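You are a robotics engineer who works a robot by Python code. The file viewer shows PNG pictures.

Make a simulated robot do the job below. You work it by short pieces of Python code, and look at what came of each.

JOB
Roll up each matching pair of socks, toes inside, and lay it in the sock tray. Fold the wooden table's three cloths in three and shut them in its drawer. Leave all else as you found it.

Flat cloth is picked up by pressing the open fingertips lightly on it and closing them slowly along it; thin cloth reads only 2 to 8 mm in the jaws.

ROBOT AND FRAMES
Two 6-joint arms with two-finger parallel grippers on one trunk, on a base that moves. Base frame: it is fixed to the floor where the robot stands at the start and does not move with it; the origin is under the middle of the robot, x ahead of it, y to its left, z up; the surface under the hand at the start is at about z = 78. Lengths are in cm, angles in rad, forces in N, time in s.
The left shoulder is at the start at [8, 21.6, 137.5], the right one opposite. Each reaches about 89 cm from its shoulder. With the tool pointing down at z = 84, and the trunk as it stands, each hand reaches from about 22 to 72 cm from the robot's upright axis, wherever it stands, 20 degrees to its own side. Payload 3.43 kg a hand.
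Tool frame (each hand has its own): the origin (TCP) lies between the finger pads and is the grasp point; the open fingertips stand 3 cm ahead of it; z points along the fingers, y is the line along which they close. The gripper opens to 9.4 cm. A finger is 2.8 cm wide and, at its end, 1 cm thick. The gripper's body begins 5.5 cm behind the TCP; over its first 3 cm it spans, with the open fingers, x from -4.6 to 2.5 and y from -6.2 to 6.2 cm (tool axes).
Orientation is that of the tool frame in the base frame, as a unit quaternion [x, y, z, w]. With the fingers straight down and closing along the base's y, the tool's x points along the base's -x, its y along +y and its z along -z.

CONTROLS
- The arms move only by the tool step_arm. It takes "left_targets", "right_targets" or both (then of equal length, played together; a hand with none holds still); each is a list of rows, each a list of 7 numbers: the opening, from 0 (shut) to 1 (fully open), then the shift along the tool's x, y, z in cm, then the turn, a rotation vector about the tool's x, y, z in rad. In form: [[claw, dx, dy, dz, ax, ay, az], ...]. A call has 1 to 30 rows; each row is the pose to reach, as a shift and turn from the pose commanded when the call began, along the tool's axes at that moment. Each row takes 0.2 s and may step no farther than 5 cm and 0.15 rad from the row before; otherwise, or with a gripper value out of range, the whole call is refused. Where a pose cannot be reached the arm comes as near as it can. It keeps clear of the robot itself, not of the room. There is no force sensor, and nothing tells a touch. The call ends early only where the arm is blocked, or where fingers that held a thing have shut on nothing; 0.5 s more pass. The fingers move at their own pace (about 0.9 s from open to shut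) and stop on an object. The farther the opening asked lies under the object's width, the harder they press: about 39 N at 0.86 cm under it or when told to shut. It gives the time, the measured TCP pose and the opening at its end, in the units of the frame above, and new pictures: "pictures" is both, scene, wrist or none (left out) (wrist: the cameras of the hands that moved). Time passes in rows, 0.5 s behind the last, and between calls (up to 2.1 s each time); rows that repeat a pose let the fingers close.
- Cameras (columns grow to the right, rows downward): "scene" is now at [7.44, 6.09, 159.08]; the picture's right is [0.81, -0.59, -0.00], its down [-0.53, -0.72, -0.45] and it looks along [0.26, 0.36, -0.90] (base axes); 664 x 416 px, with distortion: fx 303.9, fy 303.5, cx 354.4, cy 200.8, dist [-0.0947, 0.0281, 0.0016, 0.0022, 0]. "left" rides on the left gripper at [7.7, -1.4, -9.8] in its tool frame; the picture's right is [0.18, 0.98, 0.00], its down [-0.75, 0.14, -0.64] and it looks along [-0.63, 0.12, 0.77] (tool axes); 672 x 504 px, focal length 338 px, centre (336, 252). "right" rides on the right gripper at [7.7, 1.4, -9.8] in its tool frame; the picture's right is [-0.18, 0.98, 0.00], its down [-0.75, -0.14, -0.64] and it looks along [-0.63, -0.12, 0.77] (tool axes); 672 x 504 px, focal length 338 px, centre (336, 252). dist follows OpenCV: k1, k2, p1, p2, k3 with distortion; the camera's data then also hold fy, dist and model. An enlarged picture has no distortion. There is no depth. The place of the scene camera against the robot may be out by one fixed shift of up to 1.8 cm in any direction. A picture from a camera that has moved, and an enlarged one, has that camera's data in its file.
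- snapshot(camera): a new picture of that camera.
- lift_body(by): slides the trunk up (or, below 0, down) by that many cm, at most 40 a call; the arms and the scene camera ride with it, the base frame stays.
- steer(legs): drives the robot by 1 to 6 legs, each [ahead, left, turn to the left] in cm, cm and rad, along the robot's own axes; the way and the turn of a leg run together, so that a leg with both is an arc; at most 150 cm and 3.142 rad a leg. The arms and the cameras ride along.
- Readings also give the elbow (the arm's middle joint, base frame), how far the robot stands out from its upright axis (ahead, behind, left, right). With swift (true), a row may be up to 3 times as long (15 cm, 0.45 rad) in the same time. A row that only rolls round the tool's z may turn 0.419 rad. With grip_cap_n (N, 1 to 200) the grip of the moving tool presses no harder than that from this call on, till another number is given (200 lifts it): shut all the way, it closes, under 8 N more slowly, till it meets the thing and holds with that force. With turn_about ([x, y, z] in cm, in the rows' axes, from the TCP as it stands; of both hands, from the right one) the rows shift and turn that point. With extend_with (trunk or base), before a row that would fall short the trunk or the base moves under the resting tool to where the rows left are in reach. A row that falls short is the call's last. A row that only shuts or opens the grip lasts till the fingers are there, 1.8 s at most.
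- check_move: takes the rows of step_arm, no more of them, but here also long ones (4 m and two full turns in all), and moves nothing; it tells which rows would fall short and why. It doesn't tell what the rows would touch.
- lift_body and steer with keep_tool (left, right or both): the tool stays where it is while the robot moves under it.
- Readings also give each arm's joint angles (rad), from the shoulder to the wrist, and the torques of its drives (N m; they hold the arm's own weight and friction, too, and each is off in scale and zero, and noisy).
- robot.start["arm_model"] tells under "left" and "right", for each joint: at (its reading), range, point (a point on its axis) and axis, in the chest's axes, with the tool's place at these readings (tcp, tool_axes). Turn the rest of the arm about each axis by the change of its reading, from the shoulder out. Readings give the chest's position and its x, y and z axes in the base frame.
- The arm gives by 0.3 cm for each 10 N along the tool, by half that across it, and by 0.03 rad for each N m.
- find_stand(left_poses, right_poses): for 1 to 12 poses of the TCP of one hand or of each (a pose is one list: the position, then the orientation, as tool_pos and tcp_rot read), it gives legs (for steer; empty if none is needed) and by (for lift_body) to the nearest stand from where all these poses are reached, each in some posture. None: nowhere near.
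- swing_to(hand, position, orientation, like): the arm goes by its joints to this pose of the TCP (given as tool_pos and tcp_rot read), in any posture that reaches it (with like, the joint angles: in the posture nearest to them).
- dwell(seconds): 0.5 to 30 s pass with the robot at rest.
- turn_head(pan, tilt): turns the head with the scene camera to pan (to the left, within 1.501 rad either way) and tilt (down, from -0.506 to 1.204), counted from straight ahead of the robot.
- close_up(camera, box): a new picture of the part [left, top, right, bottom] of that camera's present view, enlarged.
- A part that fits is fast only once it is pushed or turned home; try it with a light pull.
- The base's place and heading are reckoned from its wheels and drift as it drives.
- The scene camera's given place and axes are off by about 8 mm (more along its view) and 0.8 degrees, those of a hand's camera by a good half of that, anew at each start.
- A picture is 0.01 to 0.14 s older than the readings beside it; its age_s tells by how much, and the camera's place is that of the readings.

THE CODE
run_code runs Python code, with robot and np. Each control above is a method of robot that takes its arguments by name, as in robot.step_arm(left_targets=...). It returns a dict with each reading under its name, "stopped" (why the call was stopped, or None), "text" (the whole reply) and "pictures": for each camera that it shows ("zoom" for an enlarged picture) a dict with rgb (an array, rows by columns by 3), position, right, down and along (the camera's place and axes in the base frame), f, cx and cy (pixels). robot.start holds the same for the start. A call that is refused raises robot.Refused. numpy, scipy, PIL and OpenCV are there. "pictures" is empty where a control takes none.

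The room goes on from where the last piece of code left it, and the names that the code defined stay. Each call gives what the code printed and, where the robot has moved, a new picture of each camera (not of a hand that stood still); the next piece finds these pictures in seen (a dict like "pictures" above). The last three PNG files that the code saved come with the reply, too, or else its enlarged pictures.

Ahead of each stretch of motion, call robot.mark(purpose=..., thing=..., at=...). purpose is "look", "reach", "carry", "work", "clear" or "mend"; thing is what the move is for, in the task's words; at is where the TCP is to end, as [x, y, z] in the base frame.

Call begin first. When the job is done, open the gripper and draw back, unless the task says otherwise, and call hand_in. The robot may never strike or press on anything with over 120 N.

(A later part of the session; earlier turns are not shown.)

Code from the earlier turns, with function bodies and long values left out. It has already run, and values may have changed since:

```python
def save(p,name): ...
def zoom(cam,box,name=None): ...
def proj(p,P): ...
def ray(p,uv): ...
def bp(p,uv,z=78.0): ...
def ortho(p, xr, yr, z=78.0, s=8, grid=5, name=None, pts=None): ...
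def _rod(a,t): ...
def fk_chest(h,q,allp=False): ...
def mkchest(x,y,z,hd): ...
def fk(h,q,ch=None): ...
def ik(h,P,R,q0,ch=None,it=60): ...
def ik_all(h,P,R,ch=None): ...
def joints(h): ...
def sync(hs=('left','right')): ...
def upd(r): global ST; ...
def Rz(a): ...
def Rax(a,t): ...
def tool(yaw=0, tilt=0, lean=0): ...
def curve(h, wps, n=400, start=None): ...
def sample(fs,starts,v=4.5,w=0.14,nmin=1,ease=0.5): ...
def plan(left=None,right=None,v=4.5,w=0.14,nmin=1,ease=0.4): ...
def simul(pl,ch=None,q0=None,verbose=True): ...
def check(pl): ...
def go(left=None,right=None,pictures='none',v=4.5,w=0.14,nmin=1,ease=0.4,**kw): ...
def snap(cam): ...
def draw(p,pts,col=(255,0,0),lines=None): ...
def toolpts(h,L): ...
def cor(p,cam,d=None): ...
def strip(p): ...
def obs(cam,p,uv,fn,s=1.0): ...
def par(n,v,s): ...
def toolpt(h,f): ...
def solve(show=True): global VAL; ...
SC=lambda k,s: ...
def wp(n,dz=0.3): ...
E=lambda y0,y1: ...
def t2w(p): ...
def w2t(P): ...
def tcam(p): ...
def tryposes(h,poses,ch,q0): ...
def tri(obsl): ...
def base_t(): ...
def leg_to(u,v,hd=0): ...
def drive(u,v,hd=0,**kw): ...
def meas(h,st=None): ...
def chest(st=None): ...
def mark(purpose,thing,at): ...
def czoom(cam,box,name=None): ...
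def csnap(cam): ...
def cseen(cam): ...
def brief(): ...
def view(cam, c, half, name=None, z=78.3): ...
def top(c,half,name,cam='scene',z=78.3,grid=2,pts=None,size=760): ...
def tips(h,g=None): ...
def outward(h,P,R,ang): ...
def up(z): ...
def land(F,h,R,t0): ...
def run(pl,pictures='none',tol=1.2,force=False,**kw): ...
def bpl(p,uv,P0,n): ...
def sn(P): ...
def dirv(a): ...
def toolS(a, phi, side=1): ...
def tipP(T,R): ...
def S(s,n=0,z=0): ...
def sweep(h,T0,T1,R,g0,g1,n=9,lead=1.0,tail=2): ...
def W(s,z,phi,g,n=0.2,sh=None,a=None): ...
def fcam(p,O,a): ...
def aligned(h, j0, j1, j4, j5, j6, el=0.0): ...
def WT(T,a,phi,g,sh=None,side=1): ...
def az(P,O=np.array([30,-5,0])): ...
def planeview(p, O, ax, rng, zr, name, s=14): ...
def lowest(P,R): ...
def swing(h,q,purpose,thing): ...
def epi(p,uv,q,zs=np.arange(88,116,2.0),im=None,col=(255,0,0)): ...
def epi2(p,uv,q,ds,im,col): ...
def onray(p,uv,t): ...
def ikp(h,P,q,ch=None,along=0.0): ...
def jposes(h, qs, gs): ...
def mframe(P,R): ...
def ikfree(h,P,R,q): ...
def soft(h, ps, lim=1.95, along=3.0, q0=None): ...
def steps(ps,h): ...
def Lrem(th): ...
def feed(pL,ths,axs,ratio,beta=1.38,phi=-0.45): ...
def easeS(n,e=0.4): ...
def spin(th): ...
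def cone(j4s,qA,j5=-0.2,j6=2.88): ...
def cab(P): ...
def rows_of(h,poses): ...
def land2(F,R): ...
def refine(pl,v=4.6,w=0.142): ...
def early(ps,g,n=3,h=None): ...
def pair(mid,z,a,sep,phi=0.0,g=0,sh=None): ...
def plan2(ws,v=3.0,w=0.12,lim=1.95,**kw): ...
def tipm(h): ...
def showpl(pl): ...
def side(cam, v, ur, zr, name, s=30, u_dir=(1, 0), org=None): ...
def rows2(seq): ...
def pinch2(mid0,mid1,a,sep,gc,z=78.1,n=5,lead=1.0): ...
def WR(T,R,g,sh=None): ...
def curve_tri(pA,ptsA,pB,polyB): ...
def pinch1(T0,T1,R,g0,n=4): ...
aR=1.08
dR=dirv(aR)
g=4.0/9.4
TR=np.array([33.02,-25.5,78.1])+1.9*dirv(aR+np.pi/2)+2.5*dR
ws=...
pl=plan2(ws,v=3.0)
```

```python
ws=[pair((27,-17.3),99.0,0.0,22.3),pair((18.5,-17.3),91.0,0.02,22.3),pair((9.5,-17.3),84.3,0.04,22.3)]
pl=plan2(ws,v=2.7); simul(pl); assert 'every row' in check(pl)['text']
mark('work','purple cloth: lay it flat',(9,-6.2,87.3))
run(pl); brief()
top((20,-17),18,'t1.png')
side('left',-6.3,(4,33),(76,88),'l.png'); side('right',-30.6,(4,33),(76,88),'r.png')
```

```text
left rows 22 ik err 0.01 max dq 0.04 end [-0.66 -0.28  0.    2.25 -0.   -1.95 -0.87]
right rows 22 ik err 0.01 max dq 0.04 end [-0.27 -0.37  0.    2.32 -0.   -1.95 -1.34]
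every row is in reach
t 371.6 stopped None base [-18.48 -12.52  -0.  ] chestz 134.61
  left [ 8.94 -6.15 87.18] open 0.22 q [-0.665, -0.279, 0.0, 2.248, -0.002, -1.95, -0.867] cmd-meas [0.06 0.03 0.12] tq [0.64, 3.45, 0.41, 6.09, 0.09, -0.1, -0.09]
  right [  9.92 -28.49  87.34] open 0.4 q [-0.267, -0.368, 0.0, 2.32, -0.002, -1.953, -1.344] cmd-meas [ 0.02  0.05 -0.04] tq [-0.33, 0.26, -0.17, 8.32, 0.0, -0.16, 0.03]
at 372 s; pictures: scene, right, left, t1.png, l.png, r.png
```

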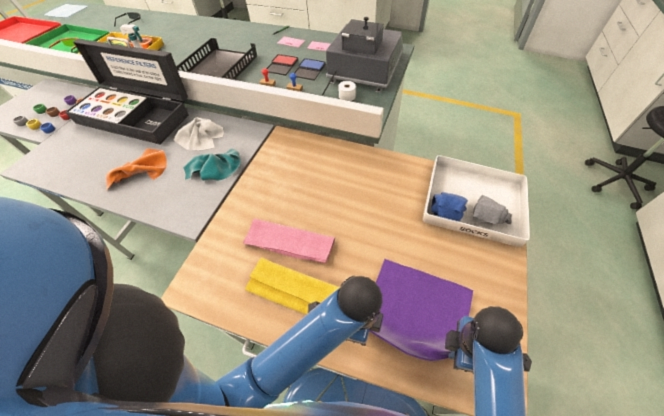

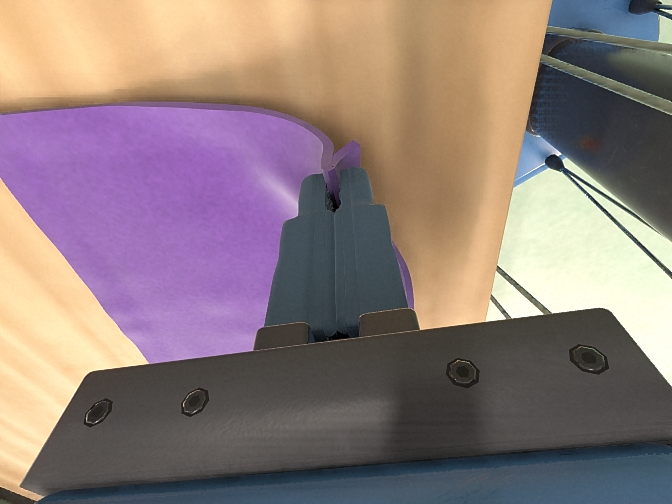

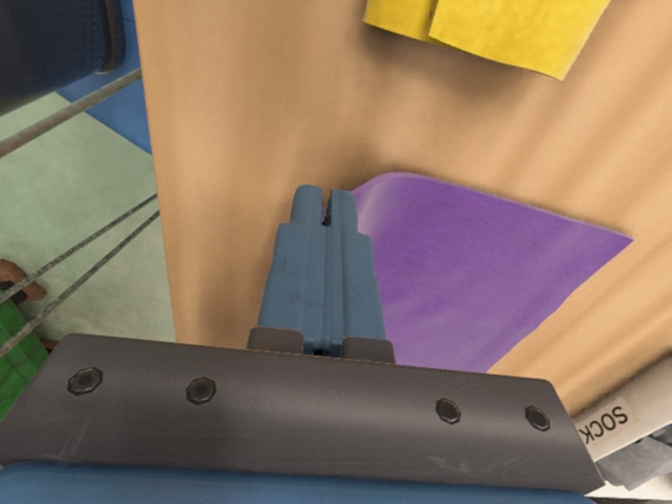

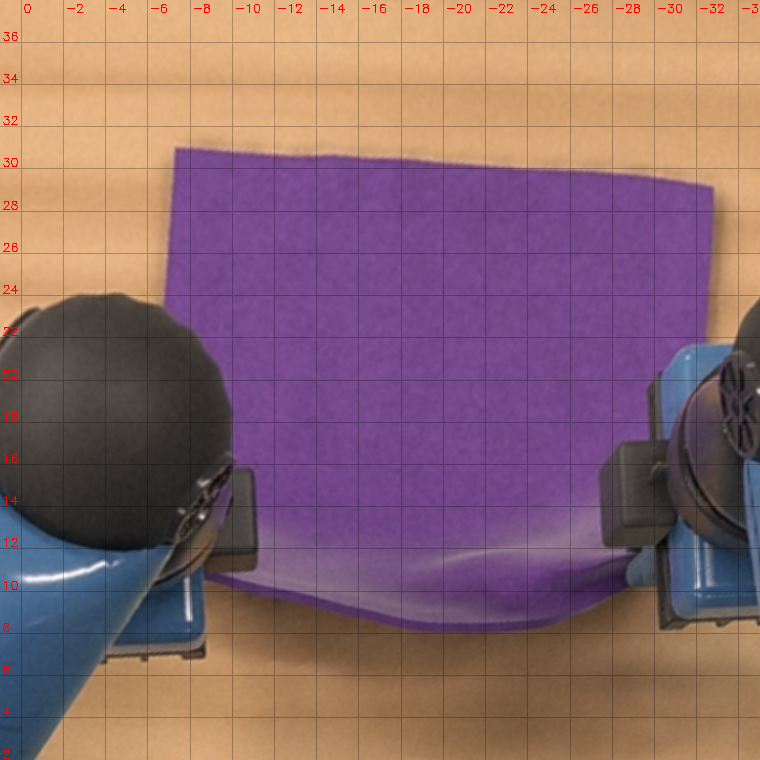

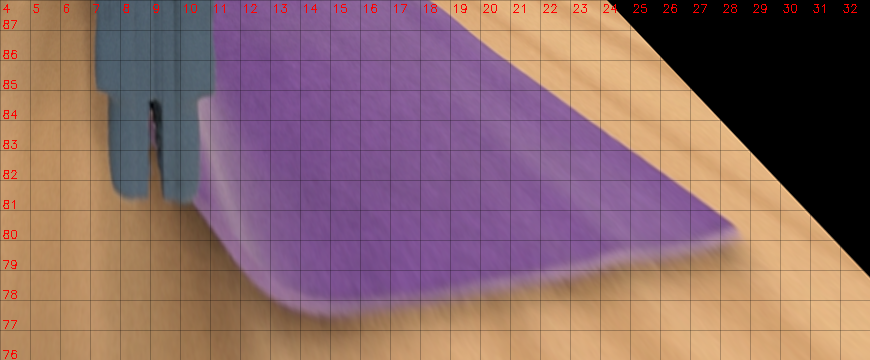

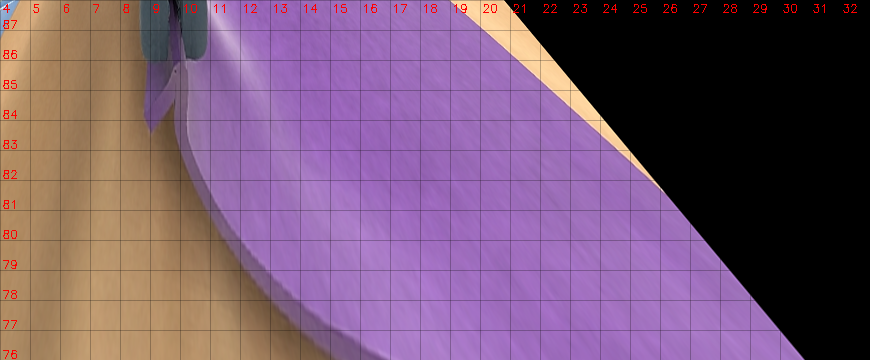

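```python
aU=-0.074
Lw=[(13.5,-6.0,85.2),(17.7,-6.2,83.2),(19.45,-6.4,81.0),(19.7,-6.4,79.6)]
Rw=[(11.7,-28.8,84.6),(13.5,-29.1,83.1),(14.25,-29.25,81.2),(14.3,-29.25,79.8)]
sh=[0.3,0.33,0.22,0.15]
ws=[(WT(l,aU*min(1,(k+1)/2),0,0,s_,side=-1),WT(r,aU*min(1,(k+1)/2),0,0,s_)) for k,(l,r,s_) in enumerate(zip(Lw,Rw,sh))]
pl=plan2(ws,v=2.0); showpl(pl)
```

```text
left rows 9 ik err 0.01 max dq 0.08 end [-0.47 -0.04  0.    1.87  0.   -1.84 -1.17]
right rows 9 ik err 0.01 max dq 0.04 end [-0.19 -0.28  0.    2.1   0.   -1.83 -1.31]
0  l T[10.3 -6.1 84.8] ax[ 0.03 -0.02] g0.0 | r T[ 10.4 -28.5  84.5] ax[0.01 0.  ] g0.0 | sep 22.5
1  l T[11.9 -6.  85.1] ax[ 0.05 -0.03] g0.0 | r T[ 11.  -28.7  84.6] ax[0.01 0.  ] g0.0 | sep 22.7
2  l T[13.6 -6.  85.2] ax[ 0.05 -0.03] g0.0 | r T[ 11.7 -28.8  84.6] ax[0.02 0.  ] g0.0 | sep 22.9
3  l T[15.3 -6.  84.7] ax[ 0.05 -0.03] g0.0 | r T[ 12.5 -28.9  84.3] ax[0.01 0.  ] g0.0 | sep 23.1
4  l T[17.  -6.2 83.7] ax[ 0.02 -0.01] g0.0 | r T[ 13.2 -29.   83.5] ax[0. 0.] g0.0 | sep 23.2
5  l T[18.4 -6.3 82.6] ax[0. 0.] g0.0 | r T[ 13.8 -29.2  82.6] ax[0. 0.] g0.0 | sep 23.3
6  l T[19.3 -6.4 81.3] ax[0. 0.] g0.0 | r T[ 14.2 -29.2  81.5] ax[0. 0.] g0.0 | sep 23.4
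7  l T[19.6 -6.4 80.3] ax[0. 0.] g0.0 | r T[ 14.3 -29.2  80.6] ax[0. 0.] g0.0 | sep 23.5
8  l T[19.7 -6.4 79.6] ax[0. 0.] g0.0 | r T[ 14.3 -29.2  79.8] ax[0. 0.] g0.0 | sep 23.5
every row is in reach
every row is in reach
at 372 s; pictures: scene
```

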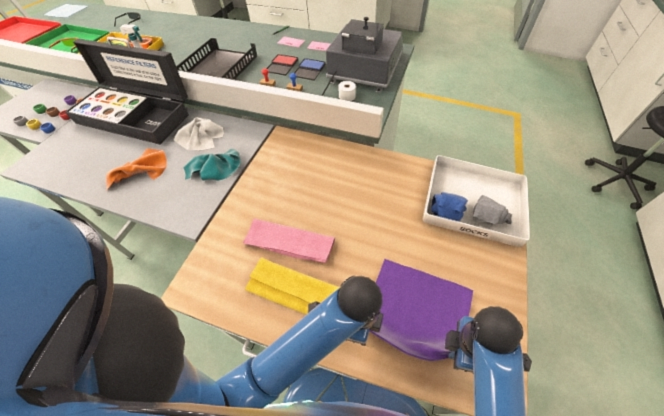

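```python
mark('work','purple cloth: first fold',(19.7,-6.4,82.6))
run(pl); brief()
top((20,-18),18,'t1.png')
side('left',0,(4,33),(76,88),'l.png',u_dir=dirv(aU)[:2],org=np.array([31.0,-7.3])-31*dirv(aU)[:2]); side('right',0,(4,33),(76,88),'r.png',u_dir=dirv(aU)[:2],org=np.array([29.1,-32.8])-31*dirv(aU)[:2])
```

```text
t 374.1 stopped None base [-18.48 -12.52  -0.  ] chestz 134.61
  left [19.63 -6.39 82.47] open 0.22 q [-0.473, -0.044, 0.0, 1.88, 0.0, -1.827, -1.166] cmd-meas [ 0.07 -0.01  0.13] tq [0.33, 8.1, 0.4, 6.34, -0.09, 0.08, -0.11]
  right [ 14.27 -29.26  82.83] open 0.4 q [-0.188, -0.278, 0.0, 2.108, 0.003, -1.831, -1.309] cmd-meas [ 0.03  0.01 -0.03] tq [-0.64, 1.05, -0.24, 8.49, -0.07, -0.13, 0.15]
at 374 s; pictures: scene, right, left, t1.png, l.png, r.png
```

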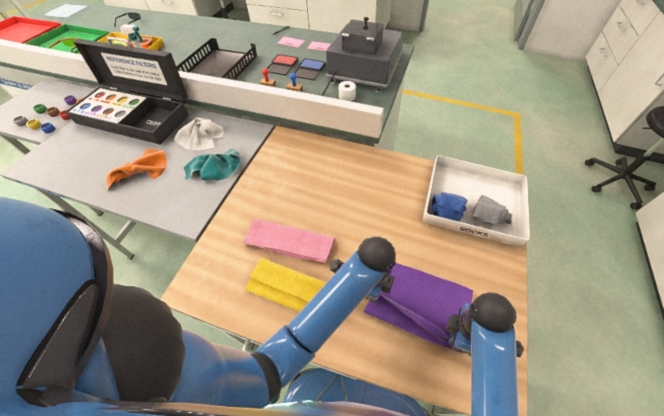

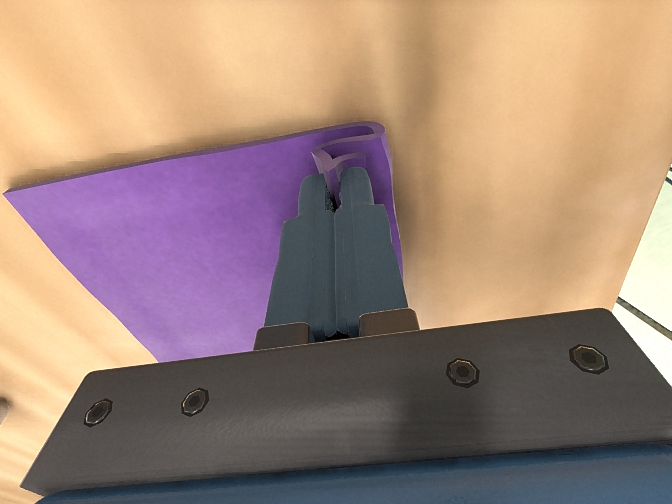

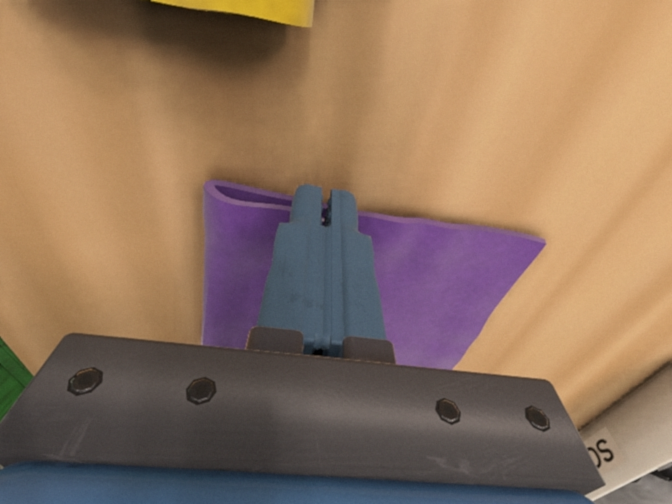

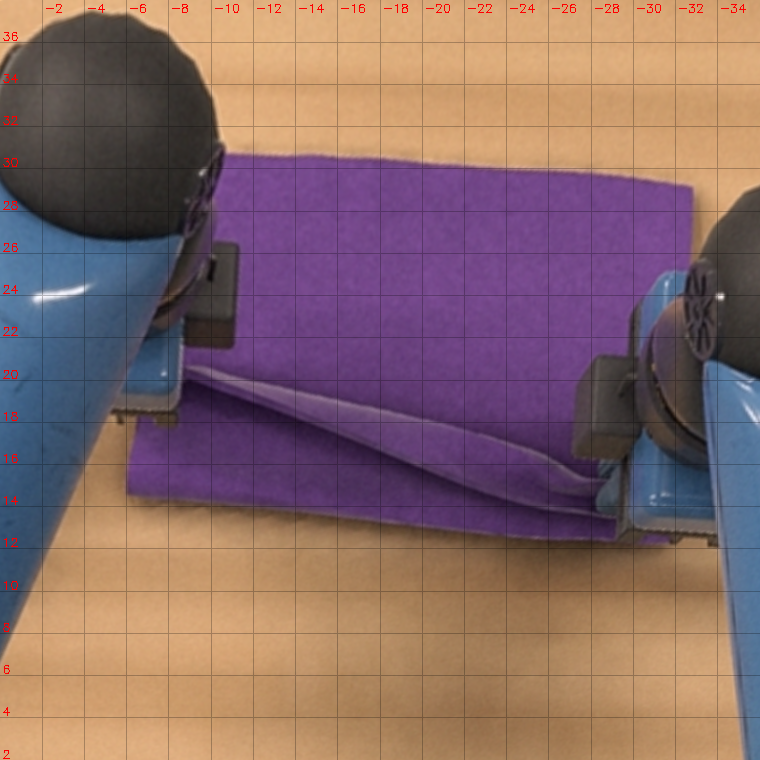

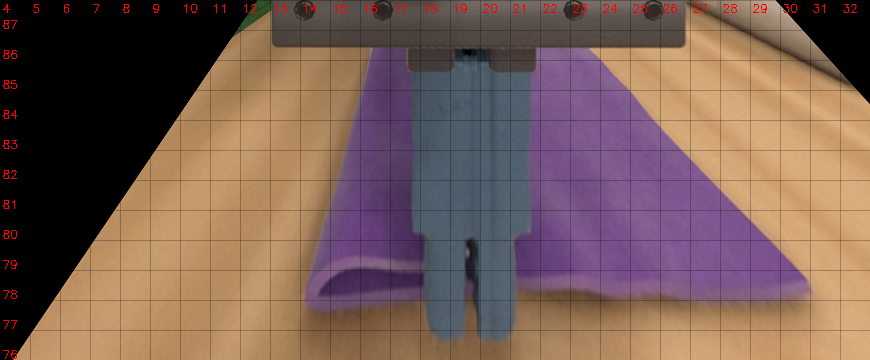

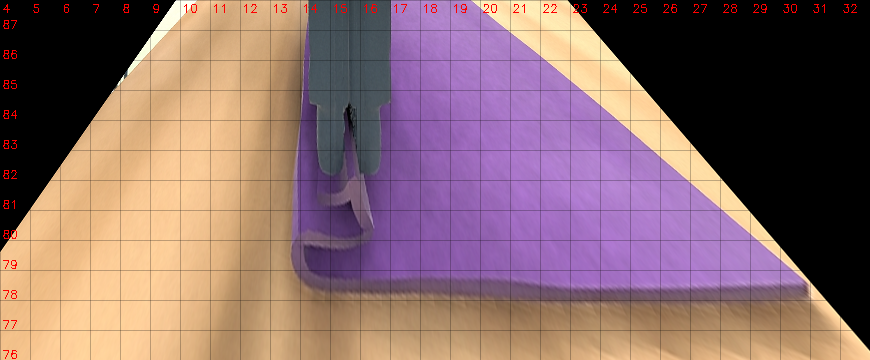

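```python
dU=dirv(aU); lU=dirv(aU+np.pi/2)
L0=np.array([19.7,-6.4,79.6]); R0=np.array([14.3,-29.25,79.8])
gs=[0,0,1.6,2.8,3.8,4.0,4.0,4.0,4.0,4.0]
dl=[-0.7,-1.3,-1.2,-0.85,-0.15,0.8,1.8,2.8,3.7,4.4]; zl=[0,0,0,0,0,0,0,0.1,0.5,1.2]; vl=[0,0,0,0,0,0,0,-0.1,-0.4,-0.8]
dr=[0.1,0.2,0.35,0.7,1.4,2.3,3.3,4.3,5.3,6.2]; zr=[0,0,0,0,0,0,0,0,0.1,0.35]
pl={'left':soft('left',[WT(L0+dU*x+lU*y+up(z),aU,0,g_/9.4,side=-1) for x,y,z,g_ in zip(dl,vl,zl,gs)]),
    'right':soft('right',[WT(R0+dU*x+up(z),aU,0,g_/9.4) for x,z,g_ in zip(dr,zr,gs)])}
mark('clear','purple cloth: let go of the first flap',(24,-7.5,83.8))
run(pl)
g=4.0/9.4
TL=np.array([31.0,-7.3,78.1])-2.45*dU-1.9*lU; TR=np.array([29.1,-32.8,78.1])-2.45*dU+1.9*lU
ws=[(WT(TL-3.2*dU+0.9*lU+up(3.2),aU,0,g,side=-1),WT(R0+7.3*dU+up(1.7),aU,0,g)),(WT(TL-1.2*dU+0.2*lU+up(3.1),aU,0,g,side=-1),WT(TR-1.4*dU+up(3.3),aU,0,g)),
    (WT(TL+up(1.4),aU,0,g,side=-1),WT(TR+up(1.4),aU,0,g)),(WT(TL,aU,0,g,side=-1),WT(TR,aU,0,g))]
pl=plan2(ws,v=1.8); simul(pl)
mark('reach','purple cloth, far corners',TL+up(3))
run(pl); brief()
top((20,-18),18,'t1.png')
czoom('left',[100,100,504,403],'l.png'); czoom('right',[168,100,572,403],'r.png')
```

```text
left rows 7 ik err 0.01 max dq 0.06 end [-0.43  0.2   0.    1.54  0.   -1.74 -1.21]
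right rows 7 ik err 0.00 max dq 0.06 end [-0.09  0.05  0.    1.73 -0.   -1.78 -1.41]
t 378.2 stopped None base [-18.48 -12.52  -0.  ] chestz 134.64
  left [28.42 -9.03 81.33] open 4.0 q [-0.435, 0.206, 0.0, 1.538, -0.002, -1.742, -1.21] cmd-meas [-0.    0.02 -0.23] tq [0.29, 9.8, 0.44, 4.11, -0.01, 0.01, -0.06]
  right [ 26.77 -30.75  81.39] open 4.03 q [-0.087, 0.054, 0.0, 1.731, 0.003, -1.782, -1.415] cmd-meas [ 0.03  0.02 -0.29] tq [0.72, 4.26, -0.15, 6.66, 0.06, -0.39, -0.04]
at 378 s; pictures: scene, right, left, t1.png, l.png, r.png
```

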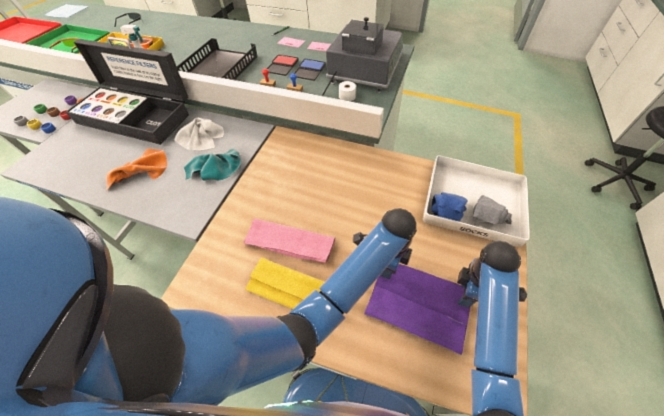

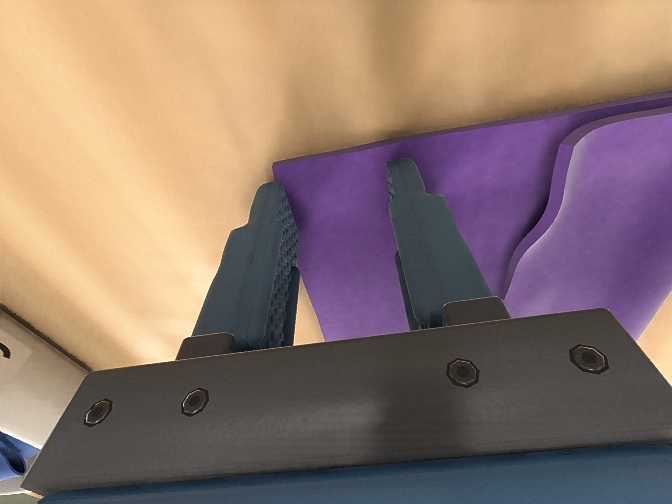

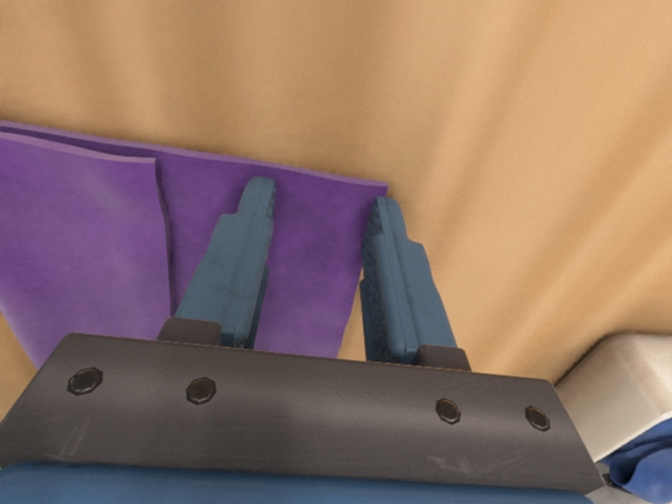

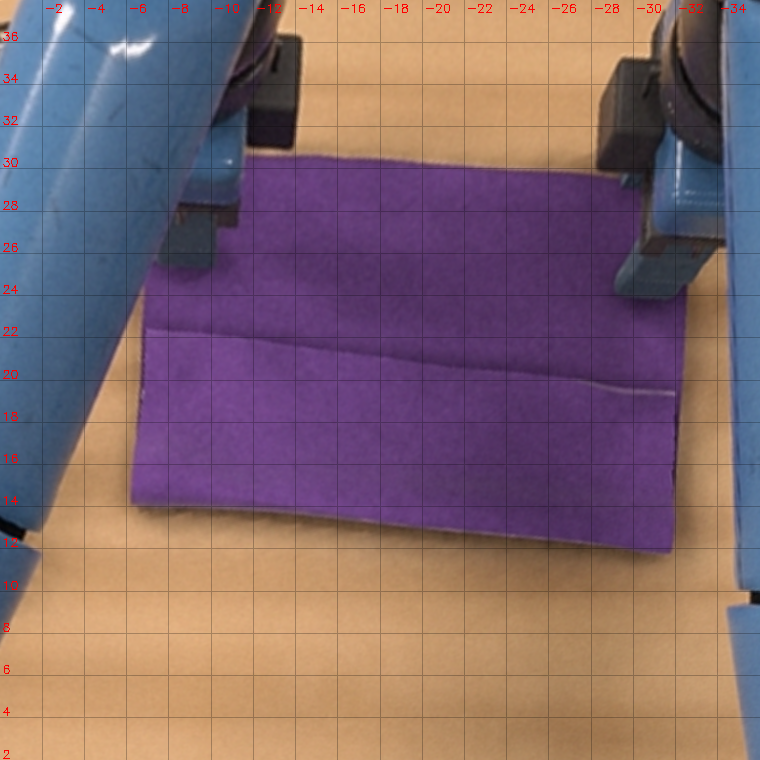

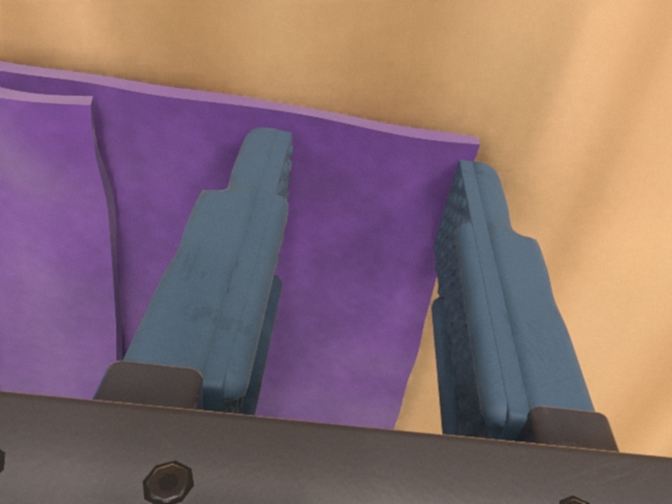

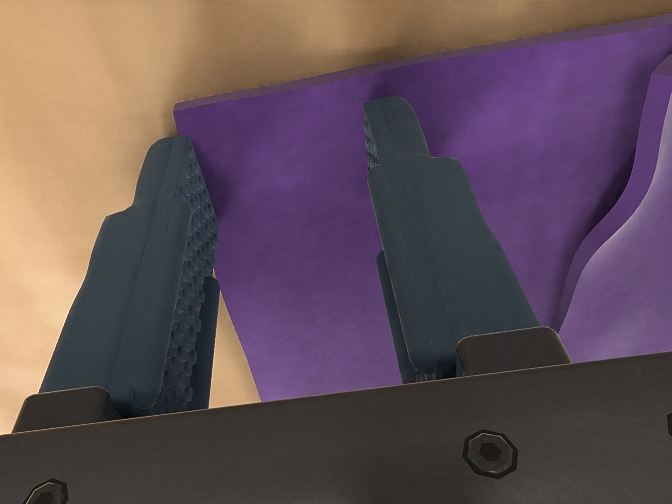

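```python
mid=(TL+TR)[:2]/2; sep=np.linalg.norm(TL-TR)
run(pinch2(mid,mid-1.65*dU[:2],aU,sep,4.0)); brief()
czoom('left',[100,100,504,403],'l.png'); czoom('right',[168,100,572,403],'r.png'); top((20,-18),18,'t1.png')
```

```text
t 380.6 stopped None base [-18.48 -12.52  -0.  ] chestz 134.6
  left [26.81 -8.94 81.43] open 0.4 q [-0.449, 0.162, 0.0, 1.602, -0.002, -1.763, -1.196] cmd-meas [-0.04  0.04  0.02] tq [0.42, 10.44, 0.37, 5.93, -0.16, -0.1, -0.05]
  right [ 25.09 -30.65  81.48] open 0.4 q [-0.094, 0.01, 0.0, 1.789, 0.003, -1.801, -1.405] cmd-meas [ 0.07  0.05 -0.03] tq [-0.76, 4.98, -0.16, 8.95, -0.15, -0.17, 0.02]
at 381 s; pictures: scene, right, left, l.png, r.png, t1.png
```

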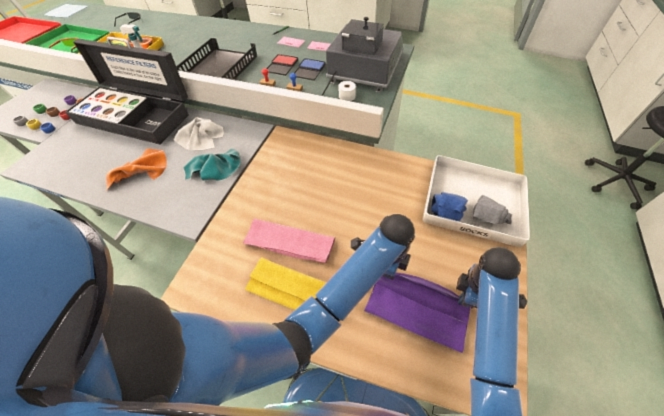

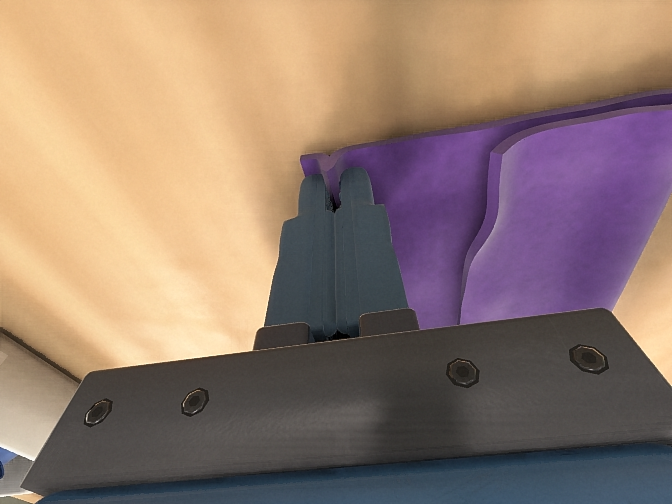

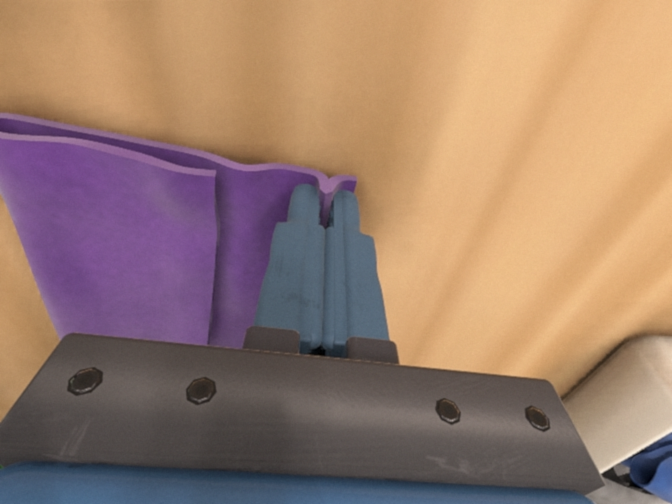

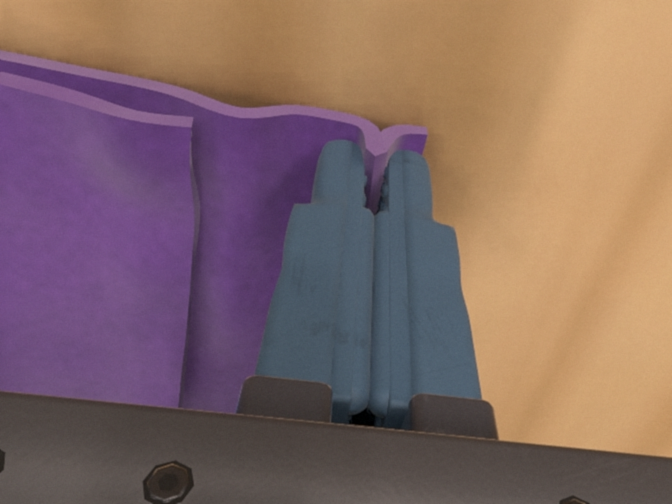

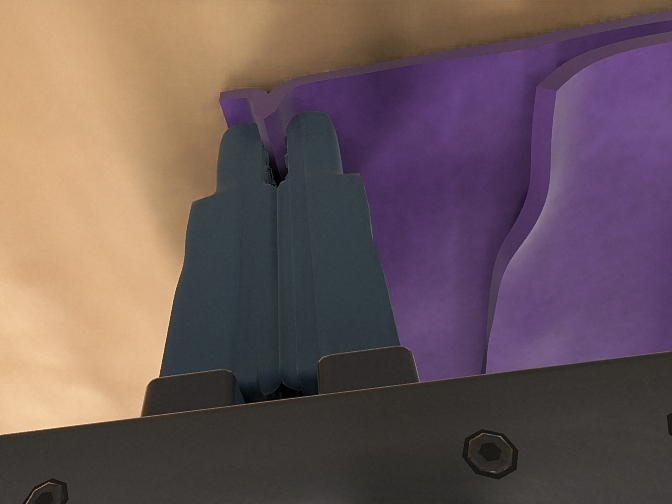

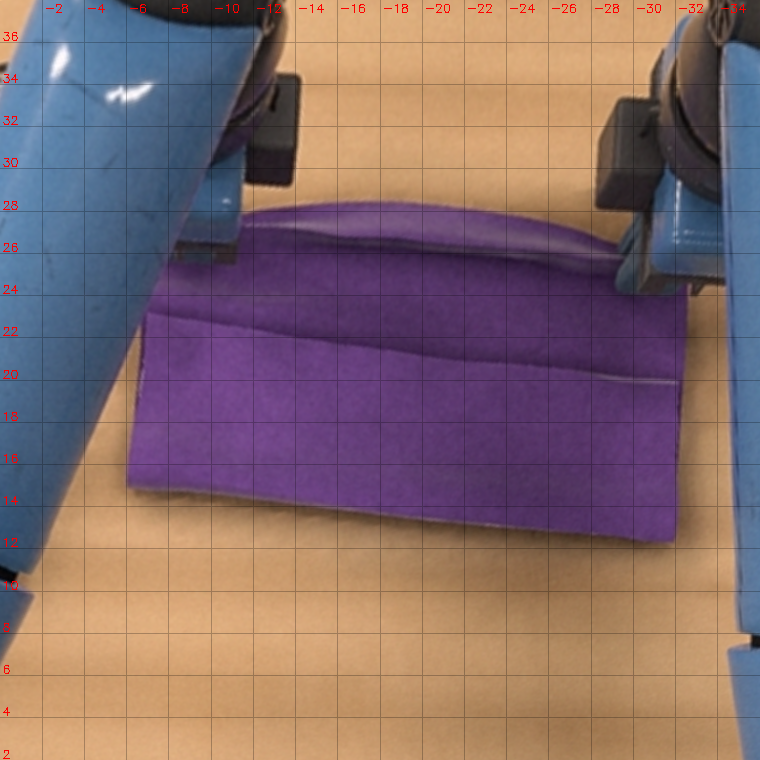

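```python
Lw=[(26.0,-8.85,81.0),(23.9,-8.65,83.0),(21.7,-8.45,82.5),(20.7,-8.35,80.7)]
Rw=[(24.1,-30.55,81.5),(21.3,-30.3,83.9),(18.4,-30.05,83.0),(17.2,-29.9,80.7)]
ws=[(WT(l,a_,0,0,s_,side=-1),WT(r,a_,0,0,s_)) for l,r,s_,a_ in zip(Lw,Rw,[0.25,0.3,0.25,0.2],[-0.08,-0.1,-0.11,-0.12])]
pl=plan2(ws,v=1.8); simul(pl)
mark('work','purple cloth: second fold',(20.7,-8.35,83.7))
run(pl); brief()
top((18,-19),16,'t1.png')
side('left',0,(6,30),(76,86),'l.png',u_dir=dirv(-0.1)[:2],org=np.array([20,-6.6])-20*dirv(-0.1)[:2]); side('right',0,(6,30),(76,86),'r.png',u_dir=dirv(-0.1)[:2],org=np.array([20,-32.3])-20*dirv(-0.1)[:2])
```

```text
left rows 9 ik err 0.00 max dq 0.06 end [-0.51  0.02  0.    1.85  0.   -1.87 -1.18]
right rows 9 ik err 0.00 max dq 0.07 end [-0.15 -0.19  0.    2.06 -0.   -1.87 -1.3 ]
t 382.9 stopped None base [-18.48 -12.52  -0.  ] chestz 134.61
  left [20.69 -8.37 83.64] open 0.4 q [-0.51, 0.014, 0.0, 1.854, -0.002, -1.862, -1.173] cmd-meas [0.01 0.02 0.06] tq [-0.02, 8.43, 0.38, 6.41, 0.0, -0.02, -0.05]
  right [ 17.18 -29.94  83.72] open 0.4 q [-0.148, -0.195, 0.0, 2.068, 0.0, -1.869, -1.311] cmd-meas [ 0.02  0.04 -0.02] tq [-0.21, 2.41, -0.02, 9.07, 0.02, -0.17, 0.07]
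at 383 s; pictures: scene, right, left, t1.png, l.png, r.png
```

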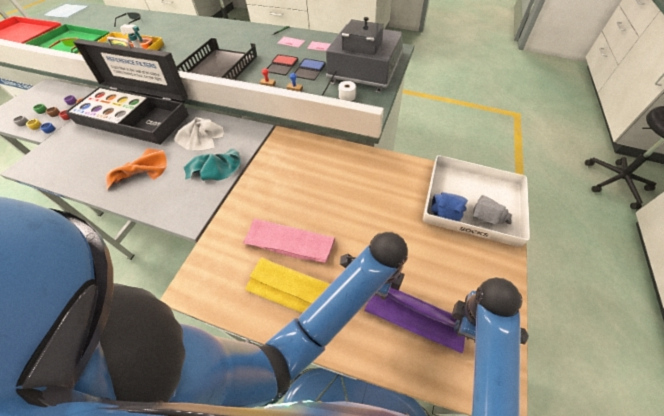

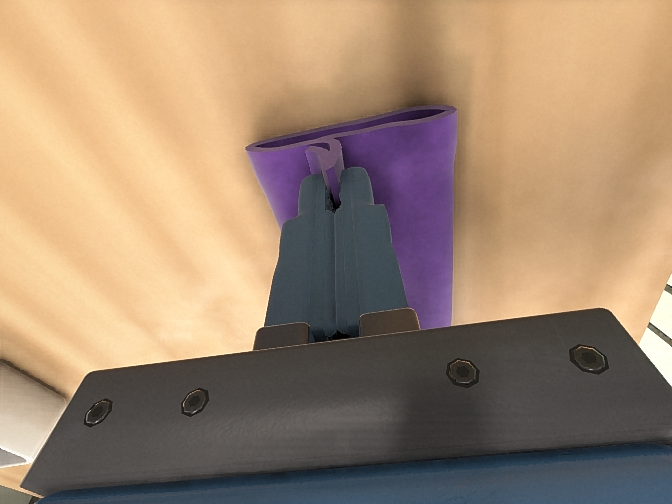

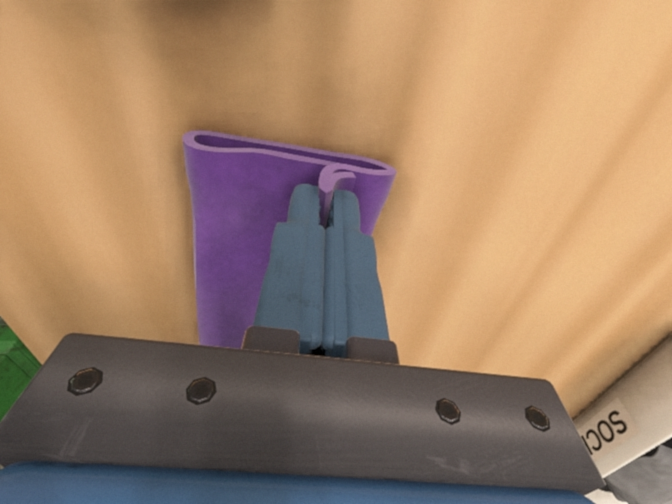

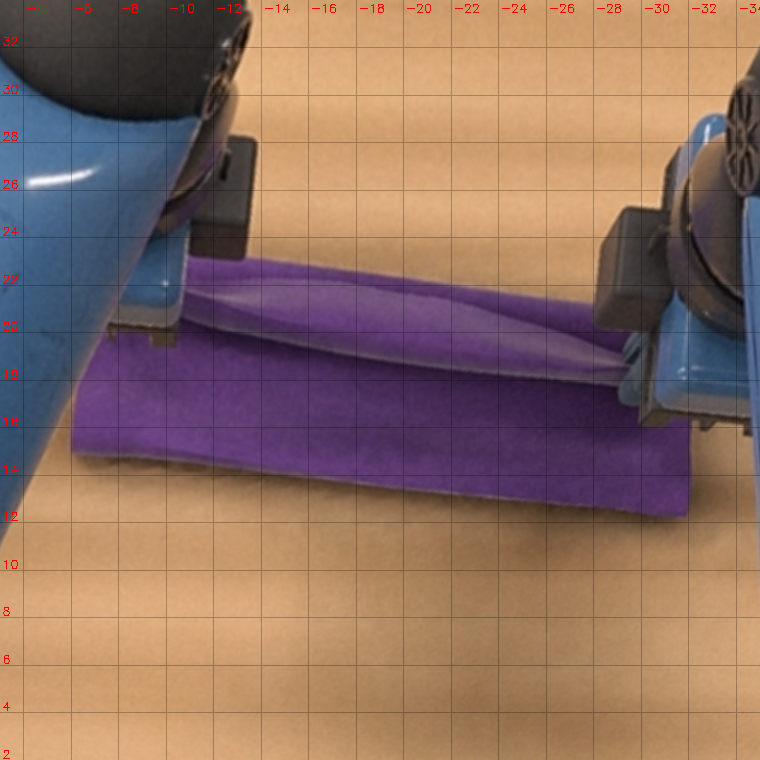

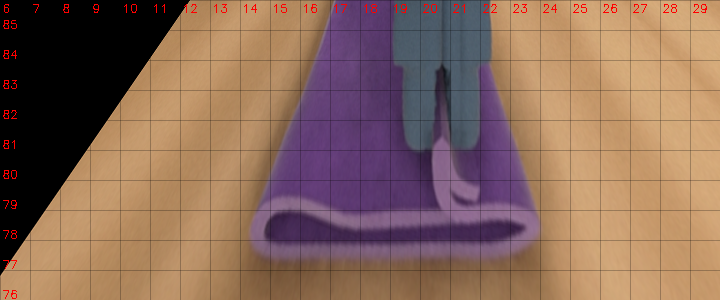

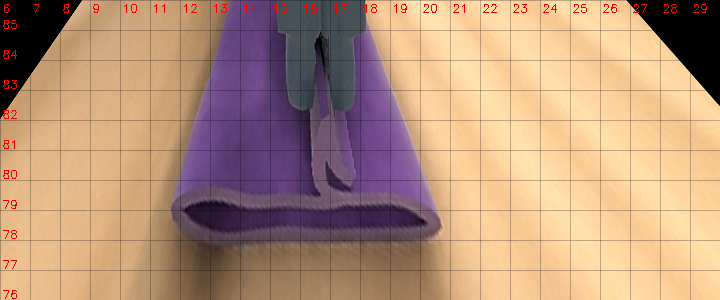

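```python
aV=-0.12; dV=dirv(-0.1)
du=np.array([0.15,0.5,1.2,2.1,3.1,4.1,5.1,6.0,6.8,7.2,7.2]); gs=[1.6,2.8,3.8,4.0,4.0,4.0,4.0,4.0,4.0,4.0,4.0]; dz=[0.1,-0.05,-0.15,-0.2,-0.2,-0.2,-0.2,0.0,1.0,2.6,4.4]
L0=np.array([20.7,-8.35,80.45]); R0=np.array([17.2,-29.9,80.45])
pl={'left':soft('left',[WT(L0-dV*x+up(z),aV,0,g_/9.4,side=-1) for x,z,g_ in zip(du,dz,gs)]),'right':soft('right',[WT(R0-dV*x+up(z),aV,0,g_/9.4) for x,z,g_ in zip(du,dz,gs)])}
simul(pl)
mark('clear','purple cloth: let go of the second flap',(13.5,-7.6,87.8))
run(pl); brief()
top((18,-19),16,'t1.png')
side('left',0,(6,30),(76,86),'l.png',u_dir=dirv(-0.1)[:2],org=np.array([20,-6.6])-20*dirv(-0.1)[:2]); side('right',0,(6,30),(76,86),'r.png',u_dir=dirv(-0.1)[:2],org=np.array([20,-32.3])-20*dirv(-0.1)[:2])
```

```text
left rows 11 ik err 0.01 max dq 0.08 end [-0.61 -0.17  0.    2.17  0.   -1.95 -1.08]
right rows 11 ik err 0.01 max dq 0.06 end [-0.23 -0.38  0.    2.34 -0.   -1.95 -1.22]
t 385.7 stopped None base [-18.48 -12.52  -0.  ] chestz 134.61
  left [13.32 -7.62 87.77] open 4.0 q [-0.613, -0.169, 0.0, 2.175, -0.003, -1.946, -1.075] cmd-meas [0.08 0.08 0.08] tq [0.39, 6.02, 0.35, 6.08, -0.03, 0.08, -0.07]
  right [  9.96 -29.24  87.88] open 4.03 q [-0.232, -0.377, 0.0, 2.344, -0.002, -1.955, -1.223] cmd-meas [ 0.04  0.05 -0.03] tq [0.15, 0.96, -0.24, 8.32, 0.01, -0.11, -0.02]
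at 386 s; pictures: scene, right, left, t1.png, l.png, r.png
```

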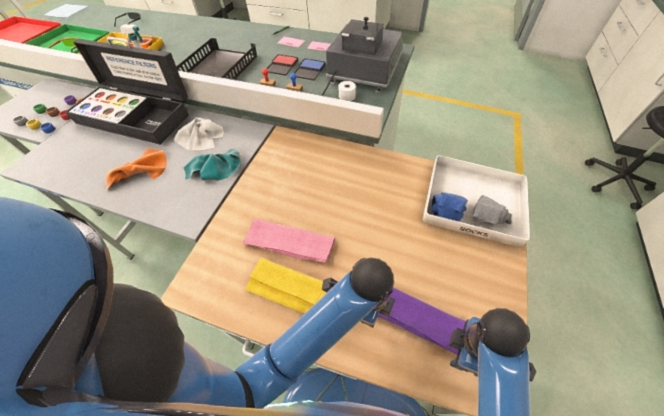

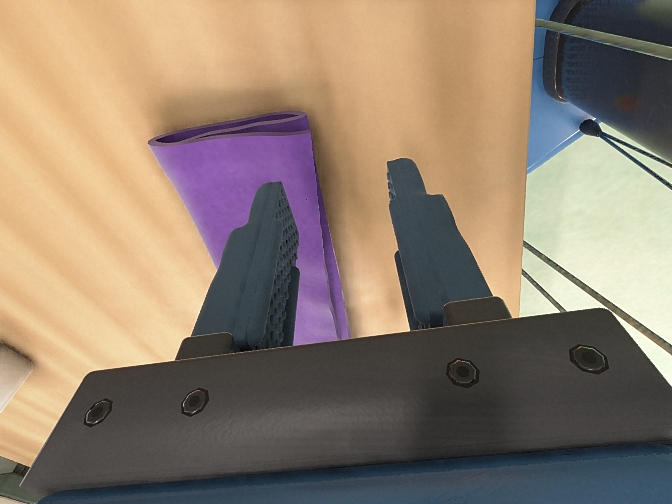

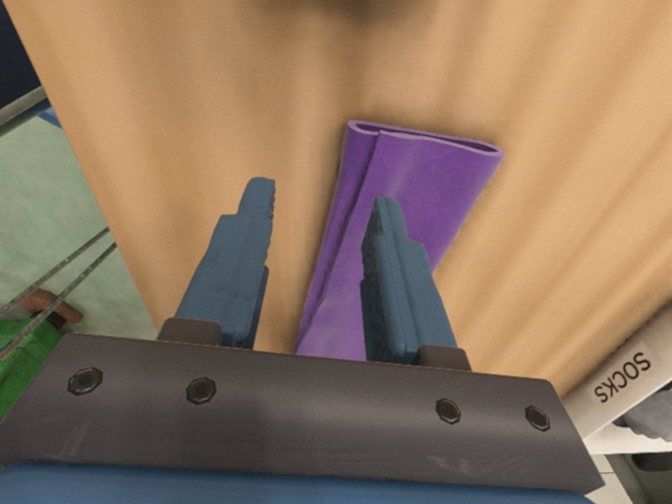

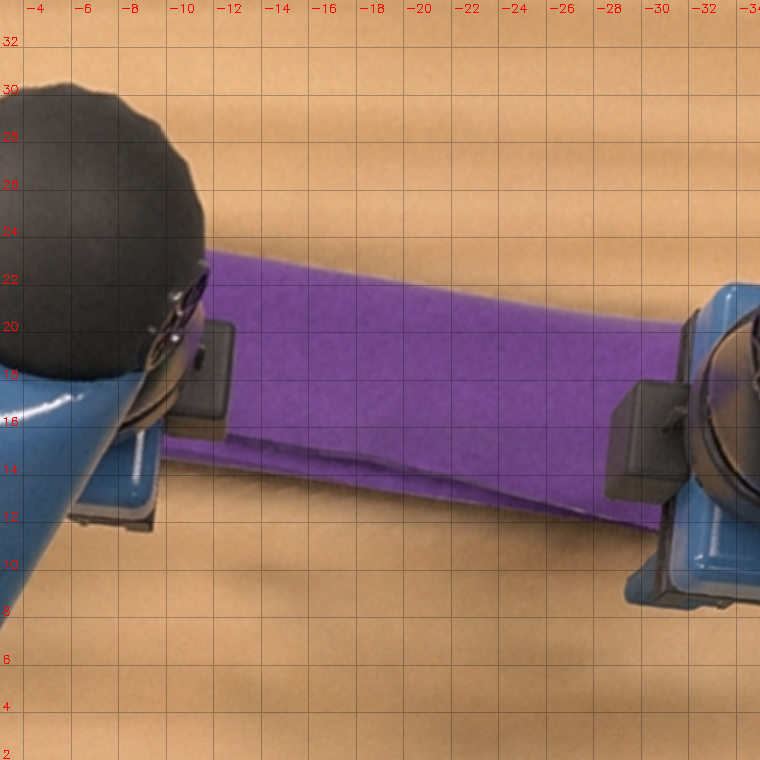

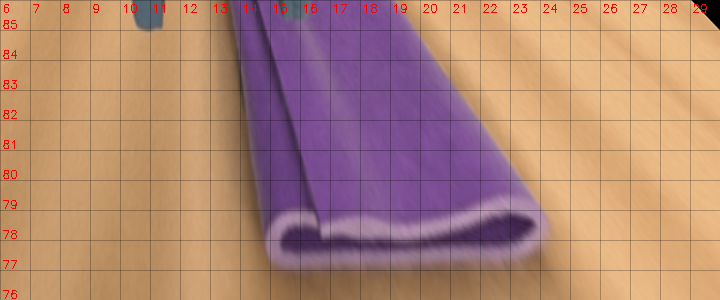

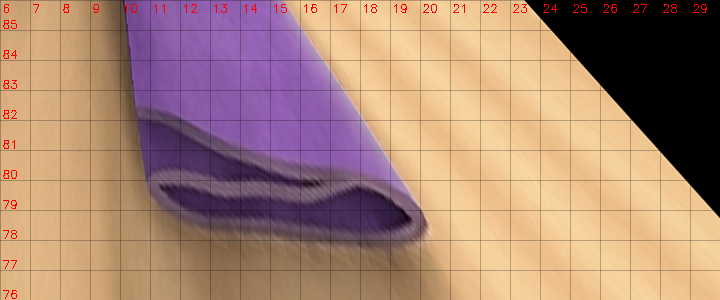

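```python
am=robot.start['arm_model']; 
for j in am['left']['joints'] if 'joints' in am['left'] else []: print(j)
print(am['left'].keys() if hasattr(am['left'],'keys') else am['left'])
print(chest())
print({k:ST[k] for k in ST if k not in ('pictures','text')}.keys())
pH1=view('scene',(-2,15),14,'a.png',z=70)
```

```text
dict_keys(['at', 'range', 'point', 'axis', 'slides', 'tcp', 'tool_axes'])
(array([-18.51715128, -12.47221487, 134.61      ]), array([[ 9.99954951e-01,  1.54497076e-03,  9.75202005e-05],
       [-1.54497076e-03,  9.99954951e-01, -2.21316629e-05],
       [-1.00000000e-04,  0.00000000e+00,  1.00000000e+00]]))
dict_keys(['stopped', 't', 'left_tool_pos', 'left_tcp_rot', 'left_opening', 'left_joint angles', 'left_joint torques', 'left_elbow', 'right_tool_pos', 'right_tcp_rot', 'right_opening', 'right_joint angles', 'right_joint torques', 'right_elbow', "left joints allow a turn about the tool's z of", "right joints allow a turn about the tool's z of", 'trunk travel left (down, up)', 'robot x, y, heading', 'stands out', 'chest position', 'chest axes', 'head pan, tilt'])
at 386 s; pictures: a.png
```

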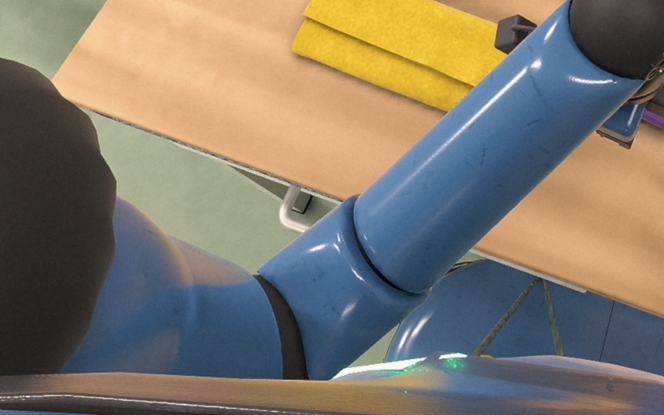

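```python
print(ST['trunk travel left (down, up)'], ST['stands out'])
print(np.round(am['left']['range'],2)); print(np.round(am['left']['point'],1)); print(np.round(am['left']['axis'],2)); print(am['left']['tcp'], am['left']['at'])
I3=np.eye(3)
def CH(u,v,z): return (np.array([u,v,z],float),I3)
def reach(h,T,R,ch,q0=None):
    q0=np.array([-0.2,0.3,0,1.4,0,-1.6,0.]) if q0 is None else q0
    q,e=ik(h,tipP(T,R),R,q0,ch); return q,e
for cz in (134.6,125,118,110,104):
    best=[]
    for tilt in (0,0.15,0.3):
        R=tool(0,tilt); um=None
        for u in np.arange(50,85,0.5):
            q,e=reach('left',(u,11,78.5),R,CH(0,0,cz))
            if e<0.05 and abs(q[5])<1.96 and q[3]>0.35: um=u
        best.append(um)
    mins=[]
    for z in (63.5,70,84):
        um=None
        for u in np.arange(80,10,-0.5):
            q,e=reach('left',(u,11,z),tool(0,0),CH(0,0,cz))
            if e<0.05 and abs(q[5])<1.96: um=u
        mins.append(um)
    print(cz,'max ahead at table, tilt 0/.15/.3',best,'min ahead vertical at z 63.5/70/84',mins)
```

```text
[-67.8, 16.2] [37.0, 40.0, 36.0, 36.0]
[[-1.87  1.87]
 [-1.15  2.16]
 [ 0.    0.  ]
 [ 0.3   2.57]
 [-2.86  2.86]
 [-2.01  2.01]
 [-3.    3.  ]]
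[[  8.   21.6  10.2]
 [  8.   21.6   0. ]
 [  6.8  20.9 -10.8]
 [  7.4  21.2 -36.4]
 [ 16.8  26.5 -36.5]
 [ 34.5  36.4 -29.2]
 [ 34.5  36.4 -36.2]]
[[-0.   -0.    1.  ]
 [ 0.49 -0.87  0.  ]
 [ 0.    0.    0.  ]
 [ 0.49 -0.87  0.  ]
 [-0.82 -0.46 -0.34]
 [ 0.49 -0.87 -0.  ]
 [ 0.   -0.    1.  ]]
[34.53, 36.44, -49.71] [0.51068, -0.12147, 0.0, 2.03488, -0.00035, -1.91358, -0.51225]
134.6 max ahead at table, tilt 0/.15/.3 [np.float64(66.5), np.float64(70.0), np.float64(73.0)] min ahead vertical at z 63.5/70/84 [np.float64(10.5), np.float64(10.5), np.float64(10.5)]
125 max ahead at table, tilt 0/.15/.3 [np.float64(71.0), np.float64(74.5), np.float64(77.5)] min ahead vertical at z 63.5/70/84 [np.float64(10.5), np.float64(10.5), np.float64(63.5)]
118 max ahead at table, tilt 0/.15/.3 [np.float64(73.0), np.float64(76.5), np.float64(80.0)] min ahead vertical at z 63.5/70/84 [np.float64(10.5), np.float64(10.5), np.float64(69.0)]
110 max ahead at table, tilt 0/.15/.3 [np.float64(74.5), np.float64(78.0), np.float64(81.5)] min ahead vertical at z 63.5/70/84 [np.float64(56.0), np.float64(64.5), np.float64(73.0)]
104 max ahead at table, tilt 0/.15/.3 [np.float64(75.0), np.float64(78.5), np.float64(82.0)] min ahead vertical at z 63.5/70/84 [np.float64(64.0), np.float64(69.0), np.float64(74.0)]
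at 386 s; pictures: none, as the robot has not moved
```

```python
print('start at',w2t([0,0,0]))
pL=csnap('left'); pR=csnap('right'); pS=csnap('scene')
print('crate',[bp(pL,(20,360),z).round(0) for z in (0,15,30)],[bp(pL,(50,310),z).round(0) for z in (0,15,30)])
ims=[]
for p in (pL,pR,pS):
    ims.append(ortho(p,(-130,40),(-110,90),z=0,s=2.4,grid=20,name='o%d.png'%len(ims)))
```

```text
start at [-34.36968809 -13.96069622   0.        ]
crate [array([-126., -158.,    0.]), array([-105., -134.,   15.]), array([ -83., -109.,   30.])] [array([ -95., -120.,    0.]), array([ -78., -101.,   15.]), array([-62., -82.,  30.])]
at 386 s; pictures: o0.png, o1.png, o2.png
```

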